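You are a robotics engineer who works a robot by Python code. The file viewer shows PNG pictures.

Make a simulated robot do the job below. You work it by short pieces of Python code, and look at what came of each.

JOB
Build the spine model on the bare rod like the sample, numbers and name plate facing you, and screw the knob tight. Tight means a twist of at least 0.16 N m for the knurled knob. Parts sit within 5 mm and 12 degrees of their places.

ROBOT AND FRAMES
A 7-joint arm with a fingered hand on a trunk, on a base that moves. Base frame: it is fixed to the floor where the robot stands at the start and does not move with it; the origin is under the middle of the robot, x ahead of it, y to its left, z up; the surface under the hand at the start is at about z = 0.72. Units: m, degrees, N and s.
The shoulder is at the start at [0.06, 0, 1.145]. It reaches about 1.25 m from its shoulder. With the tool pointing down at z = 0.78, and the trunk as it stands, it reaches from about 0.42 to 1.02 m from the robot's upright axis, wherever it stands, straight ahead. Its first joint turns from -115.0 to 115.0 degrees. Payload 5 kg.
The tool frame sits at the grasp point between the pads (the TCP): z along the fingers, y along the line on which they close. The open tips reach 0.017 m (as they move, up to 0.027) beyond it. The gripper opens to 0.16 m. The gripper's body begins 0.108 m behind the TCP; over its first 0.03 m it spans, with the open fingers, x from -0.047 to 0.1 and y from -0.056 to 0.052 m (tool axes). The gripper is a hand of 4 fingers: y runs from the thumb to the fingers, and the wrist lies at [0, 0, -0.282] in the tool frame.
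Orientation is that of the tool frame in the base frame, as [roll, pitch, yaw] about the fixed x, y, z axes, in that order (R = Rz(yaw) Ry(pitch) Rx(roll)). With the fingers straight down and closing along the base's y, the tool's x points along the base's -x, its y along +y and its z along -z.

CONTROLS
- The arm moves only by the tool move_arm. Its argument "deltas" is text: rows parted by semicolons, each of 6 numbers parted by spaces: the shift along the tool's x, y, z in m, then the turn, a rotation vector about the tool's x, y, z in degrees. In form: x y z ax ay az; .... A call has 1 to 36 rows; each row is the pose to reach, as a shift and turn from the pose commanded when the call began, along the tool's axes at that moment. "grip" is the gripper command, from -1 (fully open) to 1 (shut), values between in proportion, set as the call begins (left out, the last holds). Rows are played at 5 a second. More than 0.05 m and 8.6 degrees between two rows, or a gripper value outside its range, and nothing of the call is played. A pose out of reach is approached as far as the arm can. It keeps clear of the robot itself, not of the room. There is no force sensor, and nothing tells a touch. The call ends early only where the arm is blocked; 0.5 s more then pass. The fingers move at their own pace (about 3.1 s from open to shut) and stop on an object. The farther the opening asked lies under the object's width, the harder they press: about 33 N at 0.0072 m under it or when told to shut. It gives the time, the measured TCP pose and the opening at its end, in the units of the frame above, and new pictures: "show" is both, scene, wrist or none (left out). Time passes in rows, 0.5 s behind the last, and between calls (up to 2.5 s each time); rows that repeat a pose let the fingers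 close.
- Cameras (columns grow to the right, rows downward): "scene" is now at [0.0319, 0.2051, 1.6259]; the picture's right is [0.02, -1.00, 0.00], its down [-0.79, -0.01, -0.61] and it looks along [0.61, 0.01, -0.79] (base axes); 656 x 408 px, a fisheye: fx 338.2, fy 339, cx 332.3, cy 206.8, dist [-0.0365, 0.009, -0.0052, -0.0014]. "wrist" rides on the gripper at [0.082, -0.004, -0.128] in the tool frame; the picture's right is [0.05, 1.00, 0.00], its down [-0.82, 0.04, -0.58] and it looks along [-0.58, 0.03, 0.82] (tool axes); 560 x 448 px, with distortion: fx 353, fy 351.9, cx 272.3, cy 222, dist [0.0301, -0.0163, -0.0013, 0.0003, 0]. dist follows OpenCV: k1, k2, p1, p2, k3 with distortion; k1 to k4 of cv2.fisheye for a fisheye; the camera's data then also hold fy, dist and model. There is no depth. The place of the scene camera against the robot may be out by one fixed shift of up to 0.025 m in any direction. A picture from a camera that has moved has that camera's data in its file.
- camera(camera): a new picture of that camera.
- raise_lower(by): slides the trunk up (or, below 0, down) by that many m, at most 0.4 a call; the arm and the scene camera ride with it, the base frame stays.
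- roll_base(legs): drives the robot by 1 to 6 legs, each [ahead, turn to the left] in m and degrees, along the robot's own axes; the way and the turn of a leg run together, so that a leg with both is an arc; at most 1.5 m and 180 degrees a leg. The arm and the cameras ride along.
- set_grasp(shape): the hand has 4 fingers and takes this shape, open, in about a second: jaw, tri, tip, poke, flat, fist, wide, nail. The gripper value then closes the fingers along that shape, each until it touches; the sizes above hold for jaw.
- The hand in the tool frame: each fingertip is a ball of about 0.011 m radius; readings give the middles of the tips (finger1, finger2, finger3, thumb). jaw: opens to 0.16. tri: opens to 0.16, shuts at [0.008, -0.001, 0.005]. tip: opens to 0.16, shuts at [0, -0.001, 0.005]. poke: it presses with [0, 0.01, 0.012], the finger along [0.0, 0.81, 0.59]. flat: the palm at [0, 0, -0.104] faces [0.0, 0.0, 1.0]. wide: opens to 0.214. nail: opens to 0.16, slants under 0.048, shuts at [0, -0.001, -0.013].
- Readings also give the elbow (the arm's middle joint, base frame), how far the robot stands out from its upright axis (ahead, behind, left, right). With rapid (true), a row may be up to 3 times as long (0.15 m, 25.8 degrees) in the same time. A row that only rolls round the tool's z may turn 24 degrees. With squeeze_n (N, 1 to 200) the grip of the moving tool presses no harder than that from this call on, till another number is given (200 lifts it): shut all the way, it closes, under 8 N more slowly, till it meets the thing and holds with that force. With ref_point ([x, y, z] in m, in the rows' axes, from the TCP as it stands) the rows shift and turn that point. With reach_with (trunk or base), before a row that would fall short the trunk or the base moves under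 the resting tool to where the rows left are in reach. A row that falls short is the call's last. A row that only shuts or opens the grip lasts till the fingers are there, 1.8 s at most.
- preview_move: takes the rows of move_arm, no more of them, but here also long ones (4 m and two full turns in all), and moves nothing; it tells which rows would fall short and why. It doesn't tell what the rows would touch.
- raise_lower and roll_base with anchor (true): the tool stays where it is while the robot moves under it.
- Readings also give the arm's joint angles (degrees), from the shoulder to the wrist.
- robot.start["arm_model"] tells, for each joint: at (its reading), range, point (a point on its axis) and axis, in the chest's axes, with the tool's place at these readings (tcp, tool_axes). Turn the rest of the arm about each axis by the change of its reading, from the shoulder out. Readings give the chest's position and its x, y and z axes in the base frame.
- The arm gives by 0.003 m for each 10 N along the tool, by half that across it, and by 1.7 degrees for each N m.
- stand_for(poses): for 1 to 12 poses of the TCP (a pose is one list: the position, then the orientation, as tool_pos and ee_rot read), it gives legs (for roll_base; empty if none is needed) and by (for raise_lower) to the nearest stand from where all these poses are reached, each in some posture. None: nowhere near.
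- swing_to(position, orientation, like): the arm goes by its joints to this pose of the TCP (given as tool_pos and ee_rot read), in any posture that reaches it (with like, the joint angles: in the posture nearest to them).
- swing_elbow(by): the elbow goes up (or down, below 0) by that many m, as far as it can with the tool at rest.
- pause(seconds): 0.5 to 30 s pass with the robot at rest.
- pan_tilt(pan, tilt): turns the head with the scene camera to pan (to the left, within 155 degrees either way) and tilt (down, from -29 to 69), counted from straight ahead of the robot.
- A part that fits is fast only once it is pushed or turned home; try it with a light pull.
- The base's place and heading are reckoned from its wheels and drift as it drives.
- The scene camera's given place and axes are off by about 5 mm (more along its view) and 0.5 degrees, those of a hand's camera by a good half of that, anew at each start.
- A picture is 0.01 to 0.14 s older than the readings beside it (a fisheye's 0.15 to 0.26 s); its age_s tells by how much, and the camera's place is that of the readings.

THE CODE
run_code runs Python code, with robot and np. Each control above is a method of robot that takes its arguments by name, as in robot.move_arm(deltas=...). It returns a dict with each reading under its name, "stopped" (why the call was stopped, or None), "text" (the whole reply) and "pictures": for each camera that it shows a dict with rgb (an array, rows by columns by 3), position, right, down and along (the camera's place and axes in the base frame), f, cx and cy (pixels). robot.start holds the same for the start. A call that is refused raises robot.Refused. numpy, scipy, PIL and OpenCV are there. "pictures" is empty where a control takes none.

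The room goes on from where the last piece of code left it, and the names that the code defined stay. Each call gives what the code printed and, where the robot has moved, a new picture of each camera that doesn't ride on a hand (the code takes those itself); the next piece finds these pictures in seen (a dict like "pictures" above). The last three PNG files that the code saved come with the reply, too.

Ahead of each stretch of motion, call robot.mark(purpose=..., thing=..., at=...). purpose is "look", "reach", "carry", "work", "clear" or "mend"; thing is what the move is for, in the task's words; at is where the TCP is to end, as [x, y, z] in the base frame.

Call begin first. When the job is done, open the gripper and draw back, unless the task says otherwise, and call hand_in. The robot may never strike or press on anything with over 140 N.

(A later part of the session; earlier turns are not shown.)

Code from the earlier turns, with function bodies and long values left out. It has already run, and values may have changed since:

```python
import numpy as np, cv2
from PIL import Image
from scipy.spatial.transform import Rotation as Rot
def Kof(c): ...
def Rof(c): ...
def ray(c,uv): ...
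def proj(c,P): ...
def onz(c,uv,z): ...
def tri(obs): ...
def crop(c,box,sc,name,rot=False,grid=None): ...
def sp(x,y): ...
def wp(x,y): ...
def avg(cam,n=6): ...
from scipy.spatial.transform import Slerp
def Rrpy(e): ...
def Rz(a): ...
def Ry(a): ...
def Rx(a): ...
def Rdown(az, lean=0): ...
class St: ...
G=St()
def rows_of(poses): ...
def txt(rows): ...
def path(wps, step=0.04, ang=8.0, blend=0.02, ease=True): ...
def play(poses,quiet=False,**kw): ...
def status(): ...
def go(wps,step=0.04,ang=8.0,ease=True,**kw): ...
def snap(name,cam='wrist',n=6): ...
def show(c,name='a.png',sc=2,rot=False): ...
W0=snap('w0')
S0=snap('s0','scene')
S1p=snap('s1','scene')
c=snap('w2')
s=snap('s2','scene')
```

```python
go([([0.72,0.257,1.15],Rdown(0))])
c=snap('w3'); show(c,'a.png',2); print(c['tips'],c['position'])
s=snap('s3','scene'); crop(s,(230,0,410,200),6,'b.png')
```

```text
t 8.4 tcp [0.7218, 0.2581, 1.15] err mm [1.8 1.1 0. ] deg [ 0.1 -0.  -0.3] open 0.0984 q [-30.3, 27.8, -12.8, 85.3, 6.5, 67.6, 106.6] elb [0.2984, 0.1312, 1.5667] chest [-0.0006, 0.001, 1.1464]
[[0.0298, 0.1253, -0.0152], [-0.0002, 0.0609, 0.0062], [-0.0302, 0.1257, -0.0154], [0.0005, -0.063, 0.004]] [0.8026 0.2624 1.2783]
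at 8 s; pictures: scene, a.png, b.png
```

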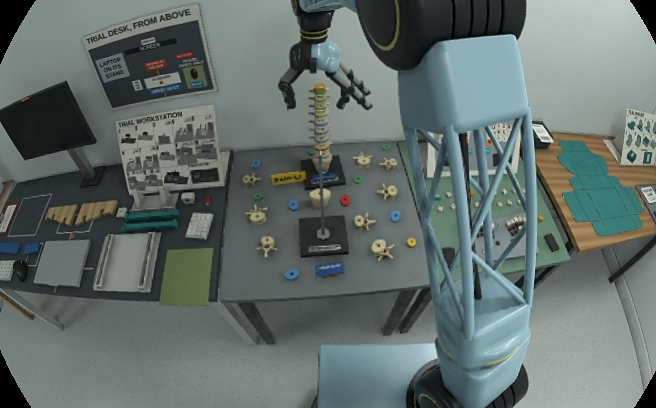

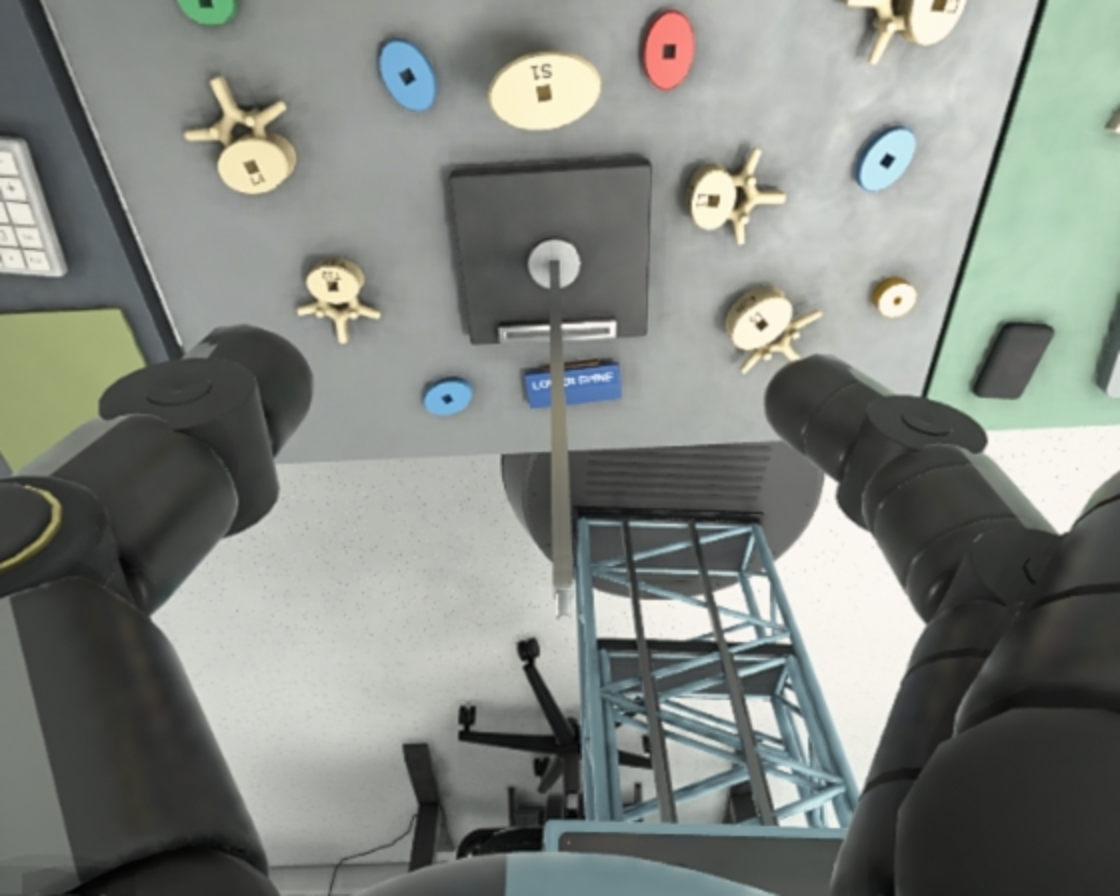

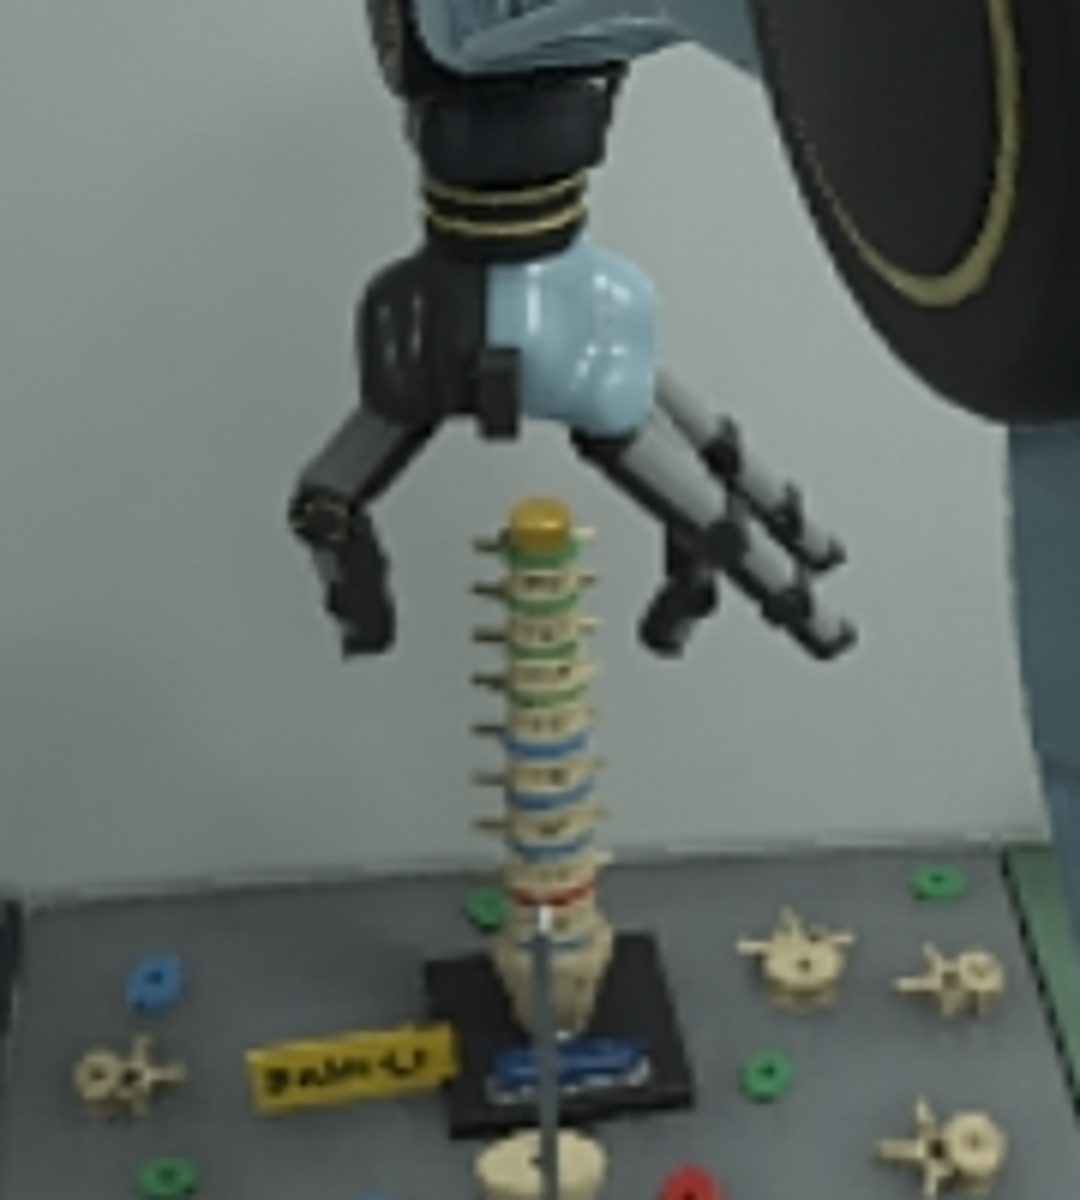

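```python
def hole_px(c,uv,rad,U=6,ret=False):
    # centre of a dark hole near uv; rad = half width of the hole in px
    g=c['rgb'].astype(np.float32).max(2); h=int(np.ceil(rad*2.0+3)); x0,y0=int(round(uv[0]))-h,int(round(uv[1]))-h
    if x0<0 or y0<0 or x0+2*h+1>g.shape[1] or y0+2*h+1>g.shape[0]: return None
    w=cv2.resize(g[y0:y0+2*h+1,x0:x0+2*h+1],None,fx=U,fy=U,interpolation=cv2.INTER_CUBIC)
    yy,xx=np.mgrid[:w.shape[0],:w.shape[1]]; X=(xx+.5)/U-.5+x0; Y=(yy+.5)/U-.5+y0
    u=np.array(uv,float)
    for it in range(3):
        d=np.hypot(X-u[0],Y-u[1])
        hi=np.percentile(w[(d>rad*1.3)&(d<rad*2.0)],65); lo=np.percentile(w[d<max(rad*0.55,0.8)],60)
        m=(w<(hi+lo)/2).astype(np.uint8)
        k=max(3,int(rad*U*0.8))|1
        m2=cv2.morphologyEx(m,cv2.MORPH_OPEN,cv2.getStructuringElement(cv2.MORPH_ELLIPSE,(k,k)))
        n,lab=cv2.connectedComponents(m2)
        if n<2: return None
        best=min(range(1,n),key=lambda i:d[lab==i].min()+0.3*np.hypot(X[lab==i].mean()-u[0],Y[lab==i].mean()-u[1]))
        mm=(lab==best); u=np.array([X[mm].mean(),Y[mm].mean()])
    return (u,hi,lo) if ret else u
clicks={
'w0':{'bR':(201,167),'L1':(416,127),'red':(500,288),'S1':(647,301),'bM':(789,264),'L4':(1030,175),'gM':(432,416),'L2':(236,334),'gF':(298,581),'L3':(400,510),'T10':(252,502)},
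'w1':{k:(1119-x,895-y) for k,(x,y) in {'bR':(862,801),'L1':(689,837),'red':(623,696),'S1':(506,695),'bM':(388,716),'L4':(202,796),'gM':(679,580),'L2':(837,658),'gF':(795,425),'L3':(705,496),'T10':(830,500),'gL':(237,661),'T11':(197,570),'bF':(257,487),'sknob':(487,153)}.items()},
'w2':{'S1':(602,46),'red':(612,165),'L1':(488,224),'L5':(370,289),'knob':(406,396),'bR':(522,359),'L2':(633,368),'gM':(731,232),'L3':(823,274),'gF':(896,372)},
'w3':{'S1':(544,92),'red':(669,51),'bM':(407,75),'L4':(251,167),'T12':(333,285),'bN':(447,398),'L1':(714,200),'L5':(760,323),'knob':(897,299),'bR':(887,160)},
}
G.obs={}
for v,d in clicks.items():
    c=G.pics[v]; G.obs[v]={}
    for k,(x,y) in d.items():
        uv=np.array(wp(x,y)); P=onz(c,uv,0.745)[0]; dep=(P-c['position'])@c['along']
        u=hole_px(c,uv,0.0045*353/dep*0.9)
        if u is None or np.linalg.norm(u-uv)>1.5: print('bad',v,k,u,uv); u=uv
        G.obs[v][k]=u
man={'w0':{'cFR':(507,175),'sNR':(495,386),'sNL':(709,360),'sFR':(525,541),'sFL':(712,521),'tip':(1114,432),'collar':(644,28)},
'w2':{'cFR':(519,158),'cNR':(334,166),'tip':(203,223),'collar':(409,50),'sNR':(712,176)},
'w3':{'cFR':(651,163),'cFL':(450,177),'cNL':(473,344),'cNR':(646,335),'collar':(554,264)},
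'w1':{k:(1119-x,895-y) for k,(x,y) in {'cFR':(616,796),'cFL':(404,807),'sFR':(601,467),'sFL':(444,486),'tip':(396,853)}.items()}}
G.man={v:{k:np.array(wp(*xy)) for k,xy in d.items()} for v,d in man.items()}
from scipy.optimize import least_squares
c=G.pics['w0']; Rm0=c['tR'].T@Rof(c); tm0=np.array([0.082,-0.004,-0.128])
G.Rm,G.tm=Rm0.copy(),tm0.copy(); G.intr=np.array([353,351.9,272.3,222.])
DIST=np.array(c['dist'])
def projc(X,intr=None):
    fx,fy,cx,cy=G.intr if intr is None else intr
    x=X[:,0]/X[:,2];y=X[:,1]/X[:,2];r2=x*x+y*y;k1,k2,p1,p2,k3=DIST
    f=1+k1*r2+k2*r2*r2
    return np.c_[fx*(x*f+2*p1*x*y+p2*(r2+2*x*x))+cx, fy*(y*f+p1*(r2+2*y*y)+2*p2*x*y)+cy]
def rv(v): return Rot.from_rotvec(v).as_matrix()
G.map={}
def BA(views=None,fit_intr=True,verbose=True):
    views=views or list(G.obs)
    O=[(v,k,u,0.25) for v in views for k,u in G.obs.get(v,{}).items()]+[(v,k,u,0.7) for v in views for k,u in G.man.get(v,{}).items()]
    cnt={}
    for v,k,u,s in O: cnt.setdefault(k,[]).append((G.pics[v],u))
    ks=[k for k in cnt if len(cnt[k])>=2]; O=[o for o in O if o[1] in ks]
    x0=np.r_[np.zeros(10),np.zeros(6*len(views)),np.concatenate([G.map[k] if k in G.map else tri(cnt[k])[0] for k in ks])]
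    vi=np.array([views.index(o[0]) for o in O]); ki=np.array([ks.index(o[1]) for o in O]); U=np.array([o[2] for o in O]); Sg=np.array([o[3] for o in O])
    I0=np.array([353,351.9,272.3,222.])
    def unpack(x):
        tm=tm0+x[:3]; Rm=Rm0@rv(x[3:6]); intr=I0+x[6:10]; dv=x[10:10+6*len(views)].reshape(-1,6); L=x[10+6*len(views):].reshape(-1,3)
        tp=np.array([G.pics[v]['cp'] for v in views])+dv[:,:3]; tR=rv(dv[:,3:])@np.array([G.pics[v]['cR'] for v in views])
        return tm,Rm,intr,dv,L,tp,tR
    def res(x):
        tm,Rm,intr,dv,L,tp,tR=unpack(x); cp=tp+tR@tm; cR=tR@Rm
        X=np.einsum('nij,ni->nj',cR[vi],L[ki]-cp[vi])
        e=(projc(X,intr)-U)/Sg[:,None]
        return np.r_[e.ravel(),x[:3]/0.003,x[3:6]/0.006,x[6:10]/(1.5 if fit_intr else 0.01),(dv[:,:3]/0.0007).ravel(),(dv[:,3:]/0.002).ravel()]
    sol=least_squares(res,x0,loss='soft_l1',f_scale=2.0,x_scale='jac')
    tm,Rm,intr,dv,L,tp,tR=unpack(sol.x); G.tm,G.Rm,G.intr=tm,Rm,intr
    for k,p in zip(ks,L): G.map[k]=p
    for i,v in enumerate(views): setcam(G.pics[v],tp[i],tR[i])
    e=res(sol.x)[:2*len(O)].reshape(-1,2)*Sg[:,None]
    if verbose:
        sd=np.sqrt(np.diag(np.linalg.inv(sol.jac.T@sol.jac)))
        print('mount',tm,np.degrees(sol.x[3:6]),'intr',intr,'sd mm',sd[:3]*1000,'rms',np.sqrt((e**2).mean()))
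        for i,v in enumerate(views): print(v,(dv[i,:3]*1000).round(1),np.degrees(dv[i,3:]).round(2))
        for o,ee in zip(O,e):
            if np.linalg.norm(ee)>0.9: print('res',o[0],o[1],ee)
def setcam(c,tp,tR):
    c.setdefault('raw',(c['position'].copy(),Rof(c)))
    c['ep'],c['eR']=np.array(tp),tR; c['position']=tp+tR@G.tm; R=tR@G.Rm; c['right'],c['down'],c['along']=R.T; c['f'],c['fy'],c['cx'],c['cy']=G.intr
BA()
for k,p in G.map.items(): print(k,p)
```

```text
bad w1 T10 [144.8107 195.7893] [144.25 197.25]
mount [ 0.0812 -0.0041 -0.128 ] [-0.1891  0.0559 -0.1083] intr [353.0216 352.16   272.2322 221.8642] sd mm [1.3891 0.9062 3.0001] rms 0.22117450688832505
w0 [-1.2 -0.   0.1] [0.01 0.03 0.  ]
w1 [ 1.   0.4 -0.3] [ 0.03 -0.06  0.06]
w2 [-0.3 -0.6 -0. ] [-0.04  0.03  0.04]
w3 [0.4 0.1 0.2] [ 0.01 -0.05 -0.09]
res w0 sNR [-1.065   0.5455]
res w2 sNR [-0.4674 -1.3001]
bR [0.6821 0.003  0.7303]
L1 [0.6508 0.1277 0.7423]
red [0.7443 0.1737 0.7311]
S1 [0.7238 0.2575 0.7879]
bM [0.7199 0.3515 0.7311]
L4 [0.6576 0.4641 0.7465]
gM [0.8459 0.1267 0.7274]
L2 [0.7803 0.008  0.7435]
gF [1.0218 0.0063 0.7274]
L3 [0.9222 0.1023 0.7445]
T10 [ 0.9362 -0.016   0.7259]
L5 [0.5544 0.0695 0.7456]
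knob [ 0.5762 -0.0396  0.7352]
cFR [0.6738 0.1772 0.7377]
sNR [0.8222 0.1702 0.7228]
sFR [0.9494 0.1977 0.7435]
sFL [0.9193 0.3398 0.7452]
tip [0.5971 0.243  1.102 ]
collar [0.5982 0.2436 0.7479]
cFL [0.6578 0.3231 0.7438]
cNR [0.5331 0.1608 0.7303]
at 8 s; pictures: none, as the robot has not moved
```

```python
def ortho(c,ctr,z,half,res=0.0002,yaw=0):
    # top view: up = +x(rotated by yaw), left = +y
    n=int(round(2*half/res)); a=(np.arange(n)-(n-1)/2)*res
    A,B=np.meshgrid(-a,-a,indexing='ij'); R=Rz(yaw)
    P=np.c_[A.ravel(),B.ravel(),np.zeros(n*n)]@R.T+[ctr[0],ctr[1],z]
    X=(P-c['position'])@Rof(c)
    if c['model']=='fisheye': uv=proj(c,P)
    else: uv=projc(X,(c['f'],c['fy'],c['cx'],c['cy']))
    uv=uv.reshape(n,n,2).astype(np.float32)
    return cv2.remap(c['rgb'],uv[...,0],uv[...,1],cv2.INTER_CUBIC)
def gridon(im,half,stepm=0.01):
    im=im.copy(); n=im.shape[0]; ov=im.copy()
    for t in np.arange(-int(half/stepm),int(half/stepm)+1):
        p=int(round((n-1)/2+t*stepm/(2*half)*n)); col=(255,0,0) if t==0 else (0,255,255)
        cv2.line(ov,(p,0),(p,n),col,1); cv2.line(ov,(0,p),(n,p),col,1)
    return cv2.addWeighted(ov,0.4,im,0.6,0)
def tile(ims,name,cols=None):
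    cols=cols or len(ims); h=max(i.shape[0] for i in ims); w=max(i.shape[1] for i in ims); rows=-(-len(ims)//cols)
    out=np.zeros((rows*h,cols*w,3),np.uint8)
    for i,m in enumerate(ims): out[i//cols*h:i//cols*h+m.shape[0],i%cols*w:i%cols*w+m.shape[1]]=m
    Image.fromarray(out).save(name)
P=G.pics
tile([gridon(ortho(P[v],G.map['S1'],0.788,0.05),0.05) for v in('w0','w1','w2','w3')],'a.png',2)
tile([gridon(ortho(P[v],(0.597,0.243),0.736,0.15,0.0005),0.15,0.02) for v in('w0','w1','w2','w3')],'b.png',2)
tile([gridon(ortho(P[v],(0.88,0.26),0.736,0.15,0.0005),0.15,0.02) for v in('w0','w1','w2','s3')],'c.png',2)
```

```text
at 8 s; pictures: a.png, b.png, c.png
```

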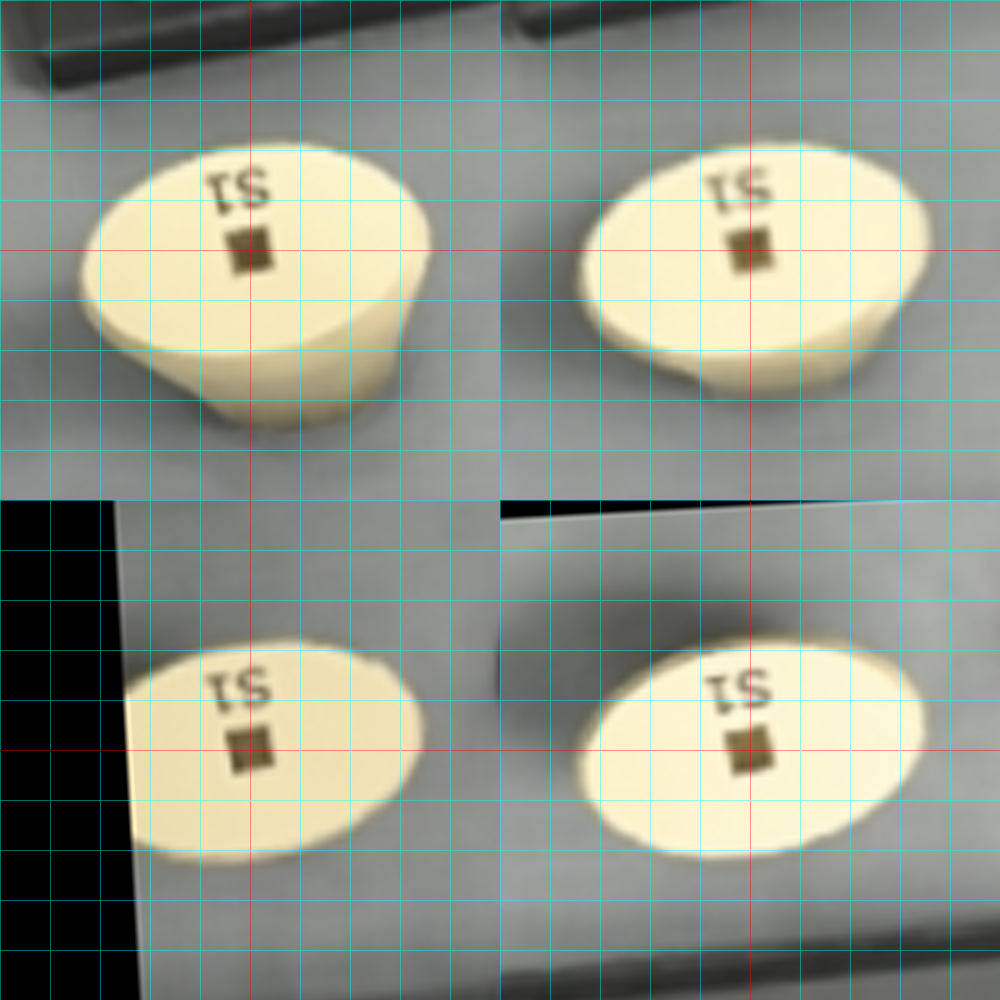

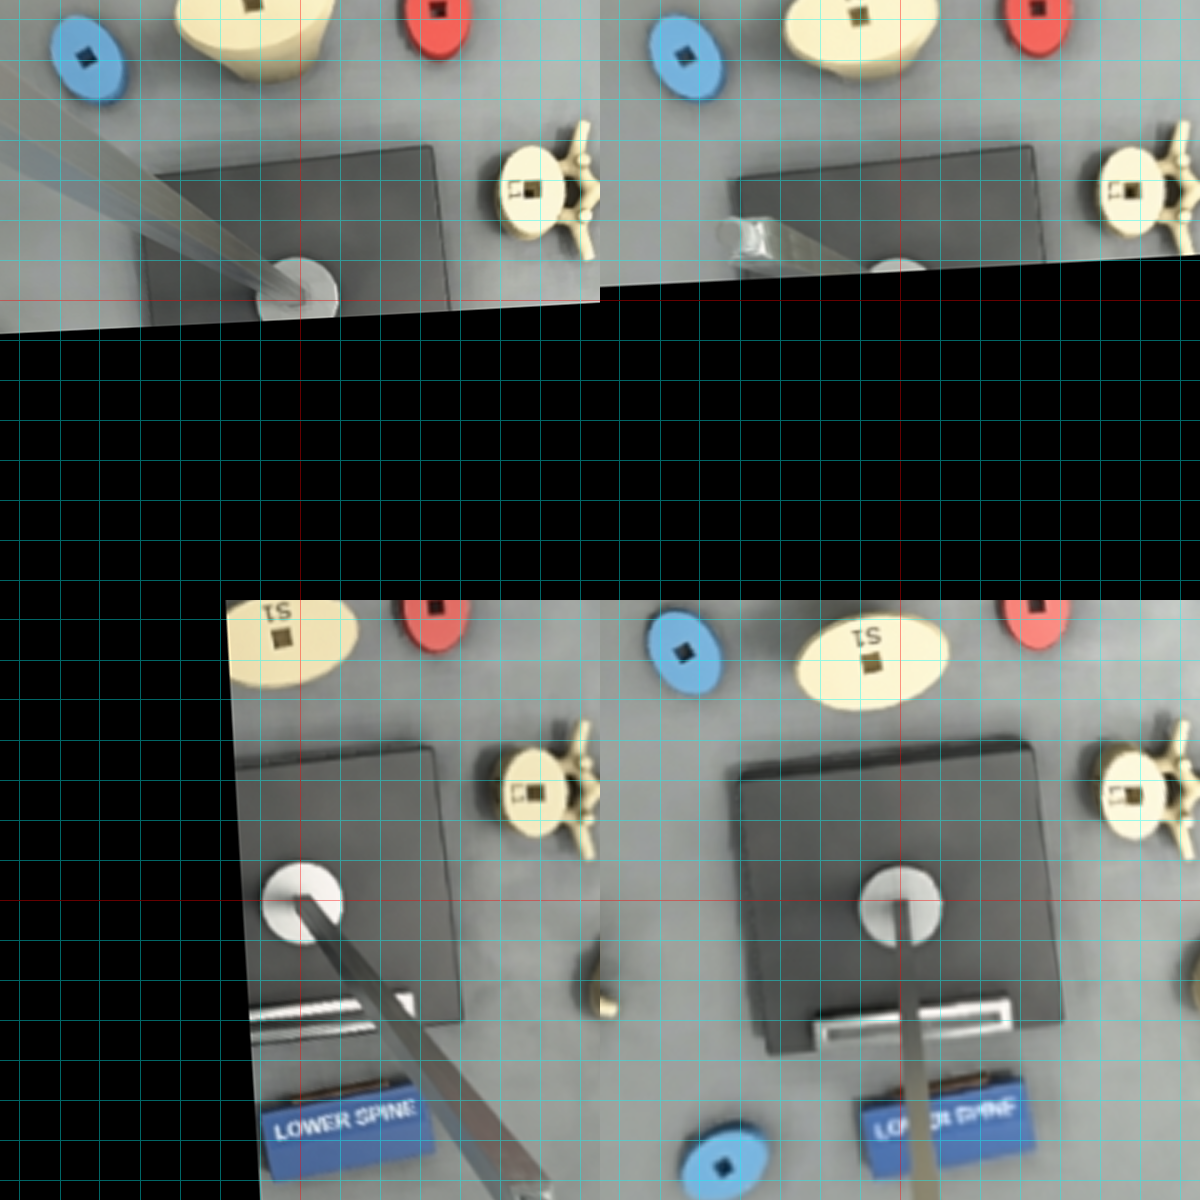

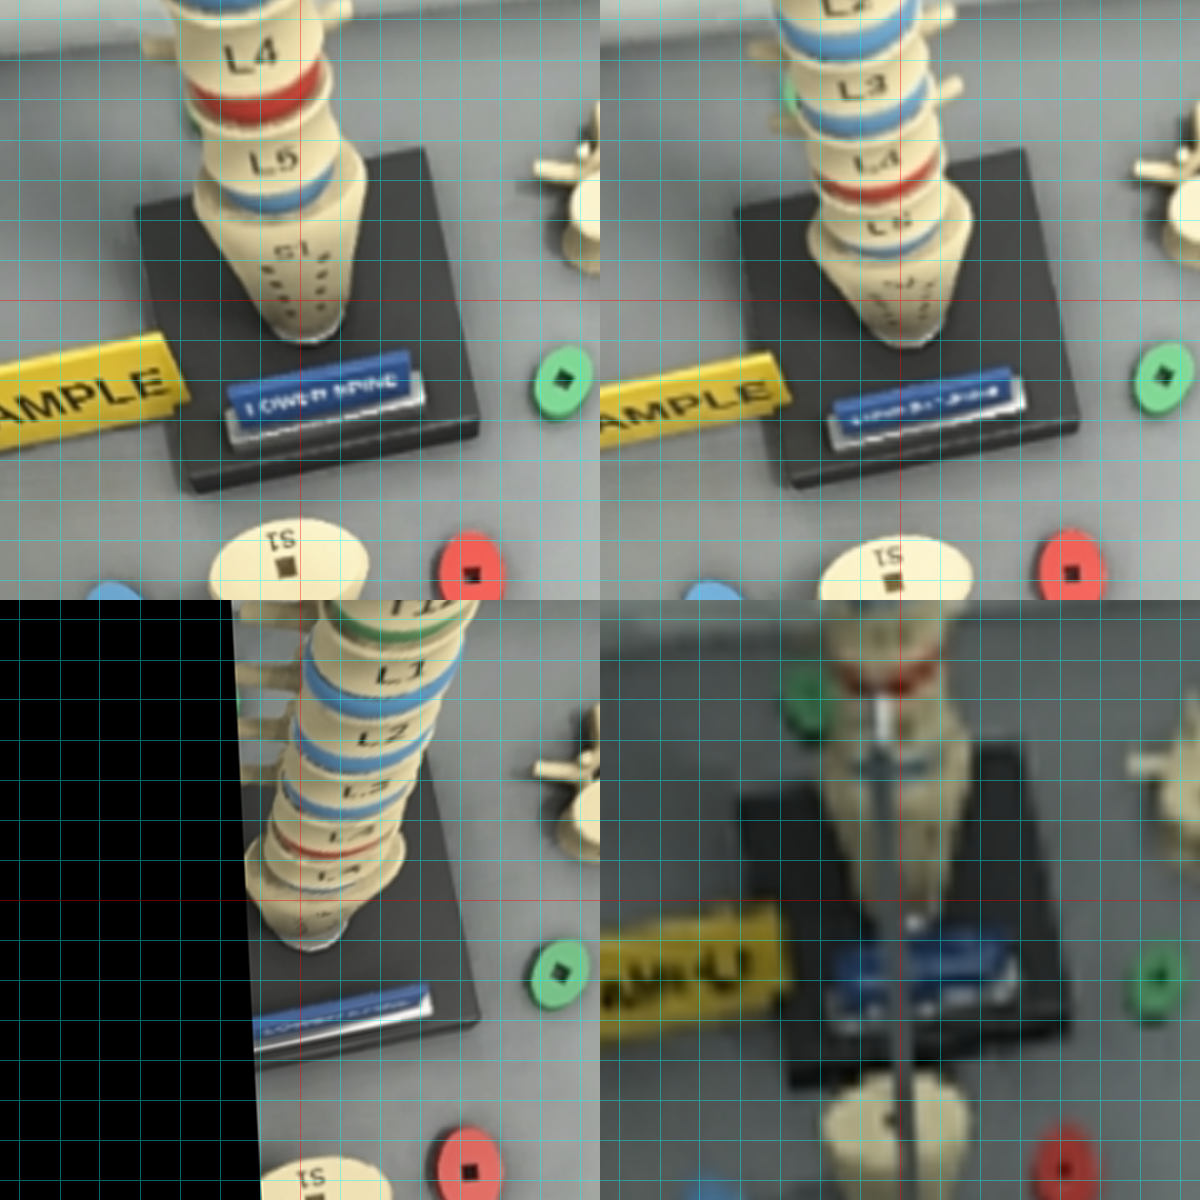

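```python
def cp_(x,y): return (420+(840-x)/6-.5,(1440-y)/6-.5)
for z in (1.082,1.084,1.086,1.088):
    q=onz(P['w0'],[cp_(92,492),cp_(347,478),cp_(418,268)],z)
    a=q[0]-q[1];b=q[2]-q[1]
    print(z,(q[0]+q[2])/2,np.linalg.norm(a),np.linalg.norm(b),np.degrees(np.arctan2(a[1],a[0]))-90,np.degrees(np.arctan2(b[1],b[0])))
def cr(c,p,h,sc):
    u=proj(c,p)[0]; x0,y0=int(u[0])-h,int(u[1])-h
    im=np.array(Image.fromarray(c['rgb']).crop((x0,y0,x0+2*h,y0+2*h)).resize((2*h*sc,2*h*sc),Image.BICUBIC)); return im,(x0,y0)
def draw(im,c,o,sc,pts,col=(255,0,0),closed=True,th=1):
    uv=(proj(c,pts)-o+.5)*sc-.5; cv2.polylines(im,[np.round(uv*16).astype(np.int32)],closed,col,th,cv2.LINE_AA,4)
def circ(p,r,z=None,n=40):
    t=np.linspace(0,2*np.pi,n,endpoint=False); return np.c_[p[0]+r*np.cos(t),p[1]+r*np.sin(t),np.full(n,p[2] if z is None else z)]
def sq(p,w,yaw,z): return np.array([[1,1,0],[1,-1,0],[-1,-1,0],[-1,1,0]])*w/2@Rz(yaw).T+[p[0],p[1],z]
ROD=np.array([0.5971,0.243,1.102]); RYAW=6.3
ims=[]
for v,h,sc in(('w0',50,6),('w1',25,12),('w2',25,12),('w3',25,12)):
    im,o=cr(P[v],ROD-[0,0,0.008],h,sc)
    draw(im,P[v],o,sc,circ(ROD,0.002)); draw(im,P[v],o,sc,circ(ROD,0.003,1.100)); draw(im,P[v],o,sc,circ(ROD,0.003,1.088));draw(im,P[v],o,sc,sq(ROD,0.0075,RYAW,1.085),(0,0,255)); ims.append(im)
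tile(ims,'a.png',2)
```

```text
1.082 [0.6    0.2487 1.082 ] 0.008812722176472535 0.008791876293092877 6.336130233241548 7.151274414590364
1.084 [0.599  0.2471 1.084 ] 0.008562058351582798 0.00854180539610398 6.3361302332413345 7.151274414590134
1.086 [0.598  0.2455 1.086 ] 0.008311394526693062 0.008291734499115093 6.336130233241121 7.1512744145904605
1.088 [0.597  0.2439 1.088 ] 0.00806073070180331 0.008041663602126202 6.336130233241704 7.151274414590415
at 8 s; pictures: a.png
```

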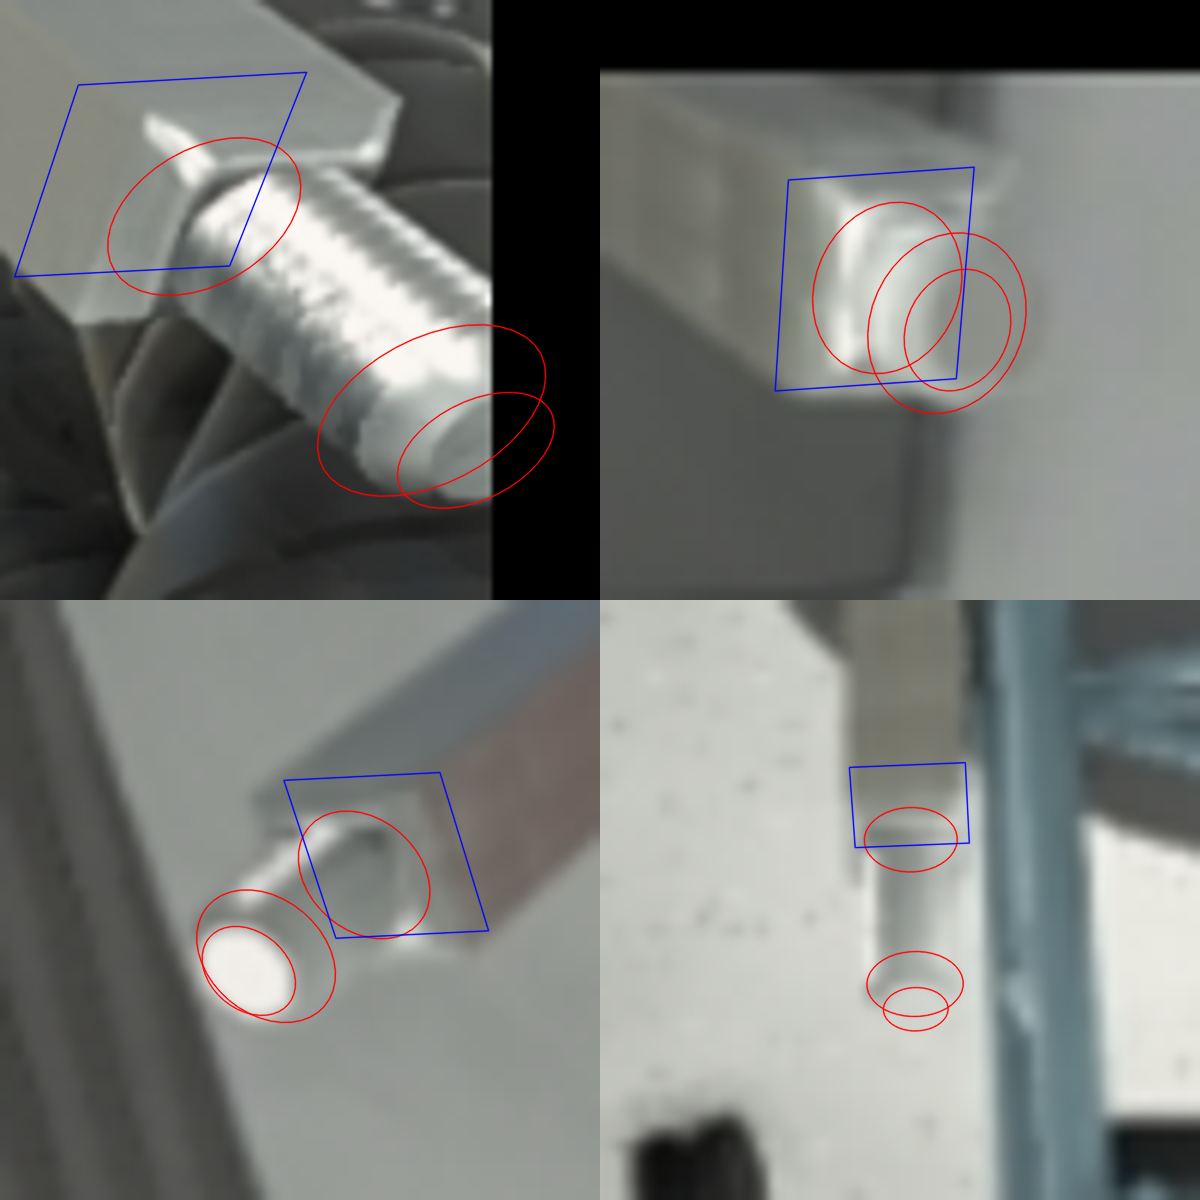

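```python
def frm(v,h,sc,x,y):
    u=proj(P[v],ROD-[0,0,0.008])[0]; return np.array([int(u[0])-h+(x+.5)/sc-.5,int(u[1])-h+(y+.5)/sc-.5])
add={'w0':(50,6,{'tip':(488,452),'rNR':(147,118),'rNL':(402,100),'rFR':(76,323)}),
'w1':(25,12,{'tip':(385,322),'rNR':(218,182),'rNL':(418,165),'rFR':(200,400)}),
'w2':(25,12,{'tip':(248,371),'rFL':(422,190),'rNL':(253,200),'rFR':(478,348)}),
'w3':(25,12,{'tip':(315,410)})}
new={v:{k:frm(v,h,sc,*xy) for k,xy in d.items()} for v,(h,sc,d) in add.items()}
for v in new:
    G.man[v]={k:u for k,u in G.man[v].items() if k in('collar',)}; G.man[v].update(new[v])
G.obs['w1'].pop('T10')
BA()
for k in('tip','rNR','rNL','rFR','collar','S1','bM','gM'): print(k,G.map[k])
from scipy.special import erf
def fit_square(c,ctr,z,yaw0=None,w0=0.009):
    # fit a blurred dark square on plane z; returns centre, yaw (mod 90), width
    ctr=np.array([ctr[0],ctr[1],z]); u=proj(c,ctr)[0]; dep=(ctr-c['position'])@c['along']; px=dep/353
    h=int(0.010/px)+2; xs,ys=np.meshgrid(np.arange(int(u[0])-h,int(u[0])+h+2),np.arange(int(u[1])-h,int(u[1])+h+2))
    ok=(xs>=0)&(ys>=0)&(xs<560)&(ys<448); xs,ys=xs[ok],ys[ok]
    Q=onz(c,np.c_[xs,ys],z)[:,:2]-ctr[:2]; I=c['rgb'][ys,xs].astype(float).max(1)
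    r=np.linalg.norm(Q,axis=1); m=r<0.0072+px*0.7; Q,I,r=Q[m],I[m],r[m]
    hi=np.percentile(I[r>0.0062],70); lo=np.percentile(I[r<0.003],75); I=np.clip((hi-I)/(hi-lo),-0.1,1.0)
    def f(x):
        q=(Q-x[:2]/1000)@Rz(x[2])[:2,:2]; s=abs(x[4])*px*1.414; w=x[3]/2000
        return 0.25*(erf((q[:,0]+w)/s)-erf((q[:,0]-w)/s))*(erf((q[:,1]+w)/s)-erf((q[:,1]-w)/s))-I
    best=min((least_squares(f,[0,0,y,w0*1000,0.6],loss='soft_l1',f_scale=0.1) for y in([0,30,60] if yaw0 is None else [yaw0])),key=lambda s:s.cost)
    x=best.x; return ctr+[x[0]/1000,x[1]/1000,0],(x[2] if yaw0 is not None else (x[2]+45)%90-45),x[3]
for k in('S1','bM','red','bR','L1','L2','L4','L5','gM','L3'):
    out=[]
    for v in('w0','w1','w2','w3'):
        if k in G.obs[v]:
            p,y,w=fit_square(P[v],G.map[k],G.map[k][2]); out.append('%s (%.1f %.1f) y%.1f w%.2f'%(v,*(1000*(p-G.map[k])[:2]),y,w))
    print(k,' | '.join(out))
```

```text
mount [ 0.0816 -0.0047 -0.128 ] [-0.2489  0.0286 -0.1023] intr [352.8642 352.1287 271.6476 221.9077] sd mm [1.1978 0.8528 3.0001] rms 0.20324662363663157
w0 [-1.2  0.1  0.1] [0.01 0.02 0.01]
w1 [ 1.   0.3 -0.2] [ 0.03 -0.05  0.06]
w2 [-0.3 -0.5 -0.1] [-0.06  0.03  0.02]
w3 [0.4 0.1 0.1] [ 0.01 -0.06 -0.07]
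res w1 tip [-0.9227  0.6708]
tip [0.5968 0.2432 1.1018]
rNR [0.5933 0.2391 1.0879]
rNL [0.5922 0.2469 1.0882]
rFR [0.6011 0.2401 1.0879]
collar [0.5981 0.2435 0.7478]
S1 [0.7238 0.2575 0.7878]
bM [0.7199 0.3515 0.7312]
gM [0.8458 0.1267 0.7277]
S1 w0 (-0.1 0.0) y10.9 w8.43 | w1 (0.1 -0.1) y11.7 w8.22 | w2 (0.1 -0.1) y10.7 w8.64 | w3 (-0.1 0.0) y13.0 w8.73
bM w0 (0.0 0.1) y30.4 w8.52 | w1 (0.1 0.0) y30.0 w8.42 | w3 (-0.1 -0.1) y30.9 w8.27
red w0 (-0.0 -0.1) y3.5 w8.41 | w1 (0.1 -0.1) y4.0 w8.20 | w2 (-0.1 0.0) y5.1 w8.23 | w3 (-0.0 0.1) y4.6 w8.33
bR w0 (0.0 0.0) y-22.1 w8.36 | w1 (0.1 0.0) y-23.9 w8.41 | w2 (-0.0 -0.0) y-19.2 w8.44 | w3 (-0.0 0.0) y-22.5 w8.24
L1 w0 (0.1 0.2) y1.5 w8.75 | w1 (-0.1 0.1) y1.8 w8.30 | w2 (0.1 -0.2) y1.9 w8.55 | w3 (-0.0 -0.1) y0.2 w8.59
L2 w0 (0.1 0.0) y-0.8 w8.37 | w1 (0.1 -0.1) y2.3 w8.45 | w2 (0.0 0.0) y-2.3 w8.18
L4 w0 (0.1 -0.0) y18.8 w8.54 | w1 (-0.0 0.3) y18.4 w8.47 | w3 (-0.0 -0.1) y18.0 w8.63
L5 w2 (0.1 0.0) y-41.2 w8.24 | w3 (0.0 -0.1) y-43.4 w8.16
gM w0 (-0.0 0.1) y-29.0 w8.34 | w1 (0.1 0.0) y-27.8 w8.40 | w2 (0.0 -0.0) y-27.2 w8.54
L3 w0 (-0.1 -0.0) y5.2 w8.27 | w1 (-0.2 0.1) y8.0 w8.45 | w2 (-0.0 -0.1) y4.6 w8.19
at 8 s; pictures: none, as the robot has not moved
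```

```python
AM=robot.start['arm_model']
def FK(q,chest=None):
    chest=np.array(G.last['chest position'] if chest is None else chest)
    pts=np.array(AM['point']+[AM['tcp']],float); ax=np.array(AM['axis'],float); R=np.array(AM['tool_axes'],float).T
    for i in range(7):
        Q=rv(ax[i]/np.linalg.norm(ax[i])*np.radians(q[i]-AM['at'][i]))
        pts[i+1:]=(pts[i+1:]-pts[i])@Q.T+pts[i]; ax[i+1:]=ax[i+1:]@Q.T; R=Q@R
    return pts+chest,ax,R
ims=[]
for v,q in(('s0',AM['at']),('s1',[-3.0,19.9,20.0,96.9,-7.4,64.4,-64.9])):
    pts,ax,R=FK(q); c=P[v]; sc=5; o=(270,0)
    im=np.array(Image.fromarray(c['rgb']).crop((270,0,470,190)).resize((1000,950),Image.BICUBIC))
    w_,e_=pts[5],pts[3]; u=(e_-w_)/np.linalg.norm(e_-w_); a=ax[3]; b=np.cross(u,a)
    t=np.linspace(0,2*np.pi,40)[:,None]
    for d in(0.05,0.1,0.15,0.2): draw(im,c,o,sc,w_+u*d+0.045*(np.cos(t)*a+np.sin(t)*b))
    draw(im,c,o,sc,np.array([e_,w_,pts[7]]),(0,255,0),False)
    for d in(0.13,0.17,0.22): draw(im,c,o,sc,circ(pts[7]+[0,0,d],0.05),(255,255,0))
    ims.append(im)
tile(ims[:1],'a.png'); print(FK(G.last['joint angles'])[0][[3,5,7]])
for k,xy in {'bR':(927,727),'L1':(745,750),'red':(674,649),'S1':(549,618),'bM':(415,672),'L4':(236,731),'gM':(740,543),'L2':(911,601),'gF':(881,383)}.items(): print(k,proj(P['s0'],G.map[k])[0]-sp(*xy))
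```

```text
[[0.2973 0.1288 1.5684]
 [0.7202 0.2589 1.4327]
 [0.7202 0.2594 1.151 ]]
bR [2.0567 0.923 ]
L1 [1.5813 1.5781]
red [1.1085 0.7278]
S1 [0.6238 0.5426]
bM [-0.0524  1.0682]
L4 [-0.3653  1.0463]
gM [0.8033 0.5377]
L2 [1.6552 0.7329]
gF [1.2833 0.3173]
at 8 s; pictures: a.png
```

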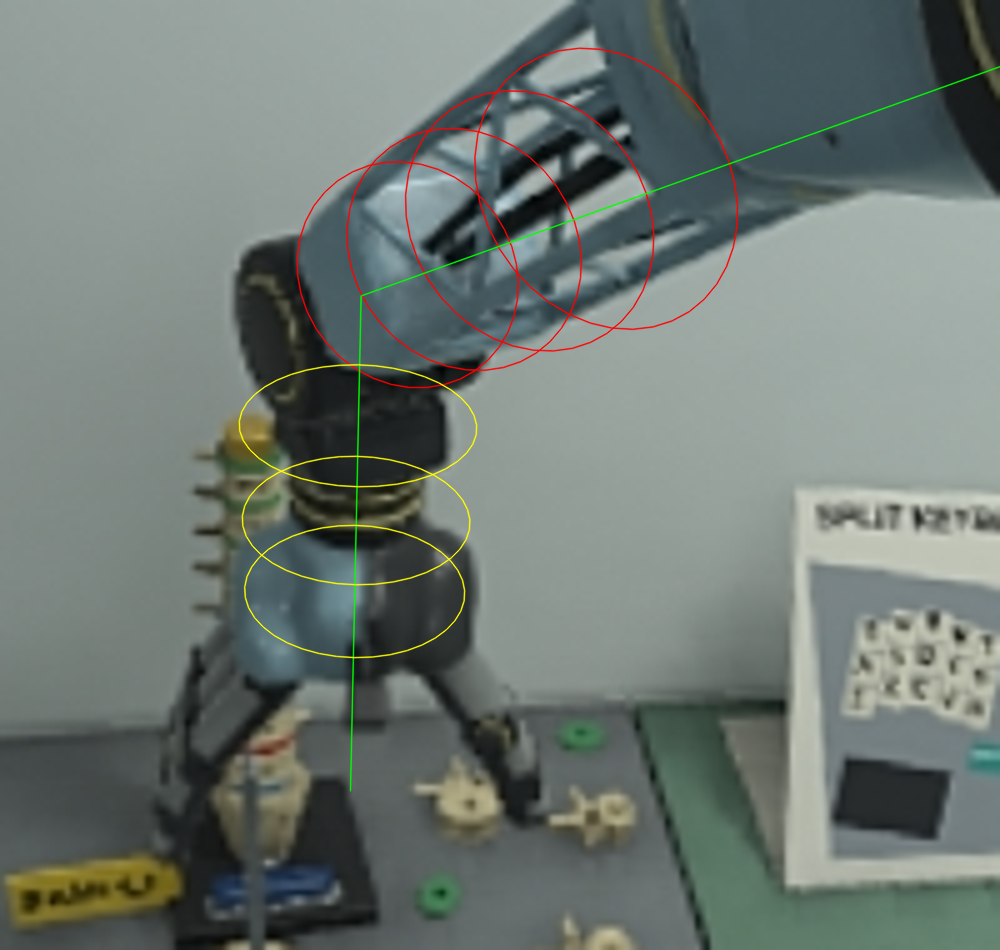

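```python
ROD=G.map['tip'].copy(); SAM=np.array([0.879,0.259,1.107])
def clear_arm(q=None,chest=None):
    pts,ax,R=FK(G.last['joint angles'] if q is None else q,chest); w_,e_,t_=pts[5],pts[3],pts[7]
    s=np.linspace(0,1,40)[:,None]; A=np.vstack([w_+(e_-w_)*s,w_+(t_-w_)*s*0.6]); rad=np.r_[0.045+0.03*s[:,0],np.full(40,0.055)]
    out={}
    for k,(p,r) in {'rod':(ROD,0.005),'sample':(SAM,0.03)}.items():
        d=np.sqrt(((A[:,:2]-p[:2])**2).sum(1)+np.maximum(A[:,2]-p[2],0)**2)-rad-r; out[k]=round(float(d.min()),3)
    return out
S1=G.map['S1']
go([([S1[0],S1[1],1.08],Rdown(11.6)),([S1[0],S1[1],0.84],Rdown(11.6))])
print(clear_arm())
c=snap('w4'); show(c,'a.png',2)
```

```text
t 10.9 tcp [0.7248, 0.2603, 0.838] err mm [ 1.   2.8 -2. ] deg [-0.2  -0.04 -0.1 ] open 0.0984 q [-27.3, 47.1, -8.1, 95.0, 9.3, 38.6, 92.9] elb [0.4138, 0.1753, 1.4547] chest [-0.0006, 0.0011, 1.1464]
{'rod': 0.05, 'sample': 0.072}
at 11 s; pictures: scene, a.png
```

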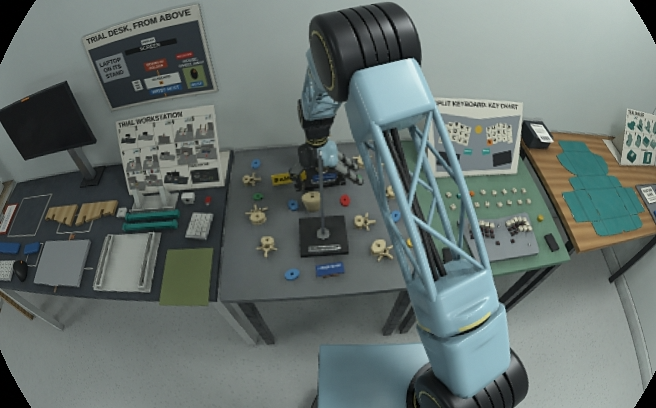

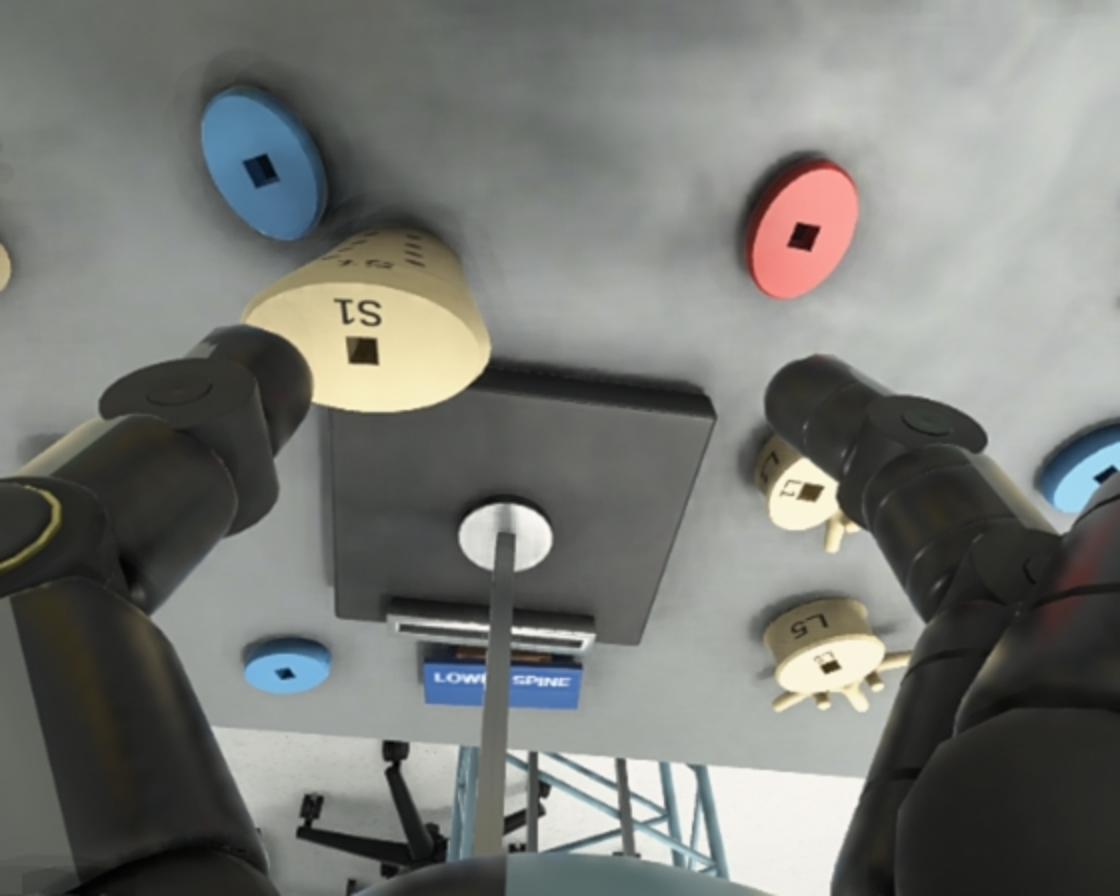

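```python
c=P['w4']; setcam(c,c['cp'],c['cR'])
for k,xy in {'S1':(362,351),'bM':(260,171),'red':(804,236),'L1':(811,492),'L5':(829,663)}.items():
    print(k,onz(c,wp(*xy),G.map[k][2])[0],G.map[k])
s=snap('s4','scene')
a=np.array(Image.fromarray(P['s3']['rgb']).crop((230,130,430,300)).resize((800,680),Image.BICUBIC)); b=np.array(Image.fromarray(s['rgb']).crop((230,130,430,300)).resize((800,680),Image.BICUBIC))
tile([a,b],'a.png')
```

```text
S1 [0.6973 0.3044 0.7878] [0.7238 0.2575 0.7878]
bM [0.7209 0.351  0.7312] [0.7199 0.3515 0.7312]
red [0.7459 0.1725 0.7312] [0.7443 0.1737 0.7312]
L1 [0.6518 0.1252 0.7421] [0.6508 0.1276 0.7421]
L5 [0.5559 0.0677 0.7446] [0.5541 0.0689 0.7446]
at 11 s; pictures: a.png
```

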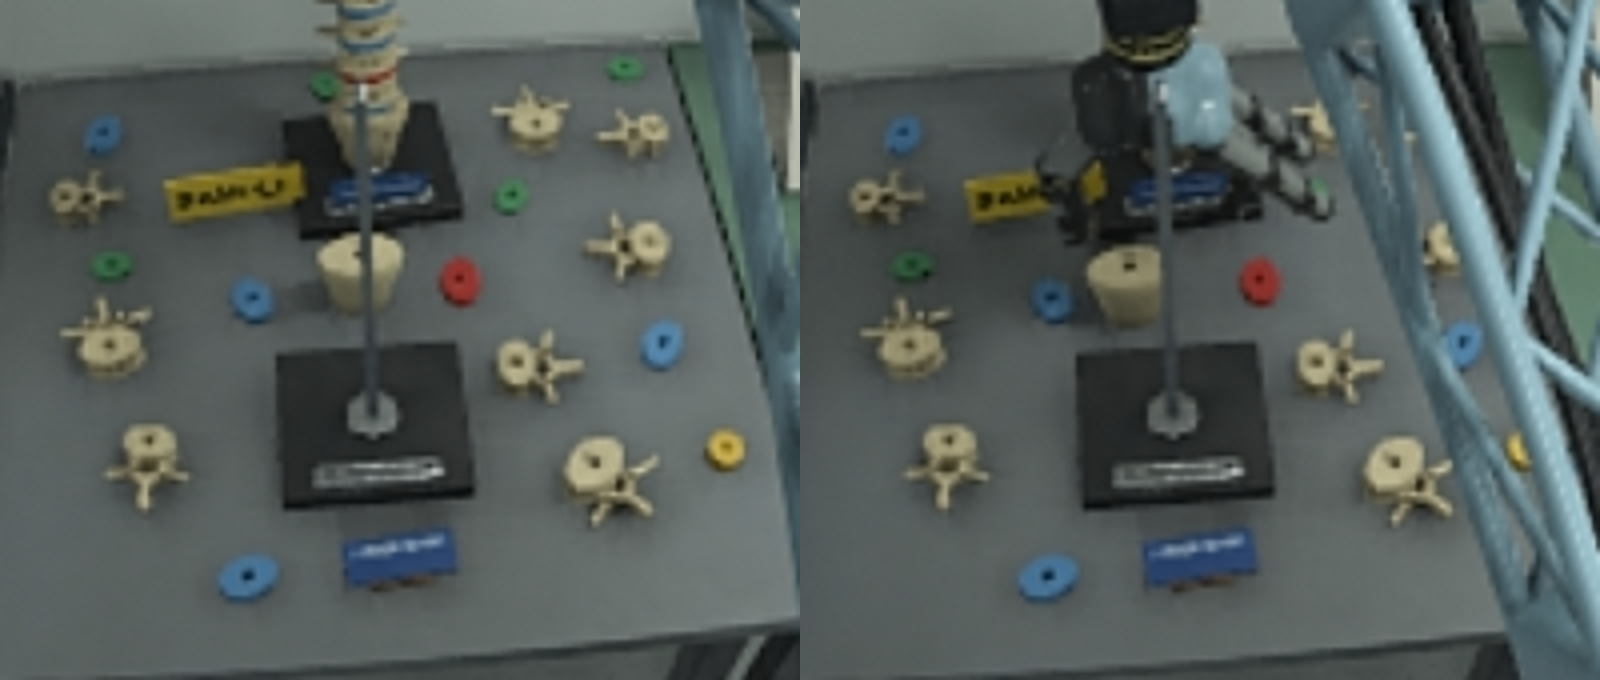

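```python
def addview(v,keys,hw=0.0045,tol=4):
    c=P[v]; setcam(c,c['cp'],c['cR']); G.obs[v]={}
    for k in keys:
        p=G.map[k]; dep=(p-c['position'])@c['along']
        if dep<0.05: continue
        uv=proj(c,p)[0]; rad=hw*353/dep*0.9
        u=hole_px(c,uv,rad)
        if u is None or np.linalg.norm(u-uv)>tol: print('skip',k,uv,u); continue
        G.obs[v][k]=u
G.map['bN']=onz(P['w3'],G.obs['w3']['bN'],0.731)[0]
addview('w4',['bM','red','L1','L5','bN'],tol=6); G.man['w4']={'collar':np.array(wp(505,535))}
BA()
c=P['w4']; p=onz(c,wp(362,351),G.map['S1'][2])[0]; print(fit_square(c,p,p[2],11))
tile([gridon(ortho(c,p,p[2],0.05),0.05)],'a.png')
for k in('tip','rNR','rNL','rFR','collar','S1','bM','bN','red'): print(k,G.map[k])
```

```text
mount [ 0.0809 -0.0046 -0.1279] [-0.187   0.0082 -0.0567] intr [353.0953 352.1847 271.8169 221.688 ] sd mm [1.0216 0.808  3.0002] rms 0.20606515264875744
w0 [-1.2  0.   0.4] [-0.02  0.02  0.03]
w1 [ 1.   0.2 -0.2] [ 0.02 -0.07  0.07]
w2 [-0.1 -0.4 -0.2] [-0.07 -0.01  0.05]
w3 [ 0.8 -0.3  0.2] [-0.02 -0.1  -0.08]
w4 [-0.6  0.4 -0.1] [ 0.03  0.01 -0.06]
res w1 tip [-0.9364  0.6376]
(array([0.6969, 0.3046, 0.7887]), np.float64(11.51112636431251), np.float64(8.478612101526128))
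tip [0.5974 0.243  1.1022]
rNR [0.5939 0.2389 1.0885]
rNL [0.5928 0.2466 1.0887]
rFR [0.6017 0.2398 1.0884]
collar [0.5987 0.2431 0.7462]
S1 [0.7242 0.2571 0.7887]
bM [0.7203 0.3509 0.7319]
bN [0.462  0.3312 0.7334]
red [0.7446 0.1734 0.7319]
at 11 s; pictures: a.png
```

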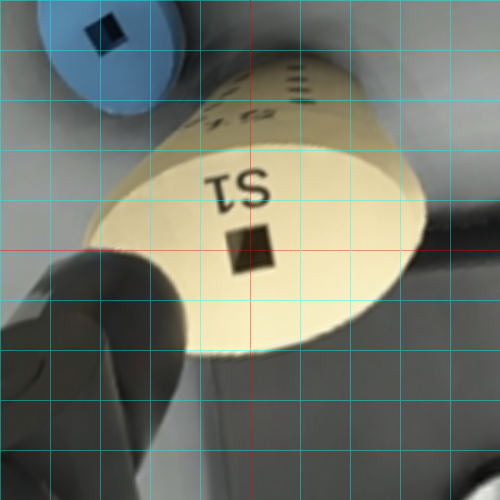

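```python
PIN=np.array([0,-0.001,0.005])
def pp(pt,az,lean=0):
    R=Rdown(az,lean); return (np.array(pt,float)-R@PIN,R)
def gv(w): return 1-2*w/0.16
S1=np.array([0.6969,0.3046,0.7887])
robot.mark(purpose='reach',thing='sacrum S1',at=[0.697,0.305,0.781])
go([pp(S1+[0,0,0.04],11.5,10),pp(S1+[0,0,-0.013],11.5,10)],step=0.03)
print(clear_arm())
c=snap('w5'); show(c,'a.png',2)
```

```text
t 12.5 tcp [0.699, 0.3062, 0.7786] err mm [ 1.   2.4 -2. ] deg [ 0.1   0.02 -0.22] open 0.0984 q [-29.1, 55.7, -6.8, 86.2, 10.7, 48.5, 95.6] elb [0.4429, 0.2101, 1.3905] chest [-0.0003, 0.0013, 1.1464]
{'rod': 0.032, 'sample': 0.059}
at 13 s; pictures: scene, a.png
```

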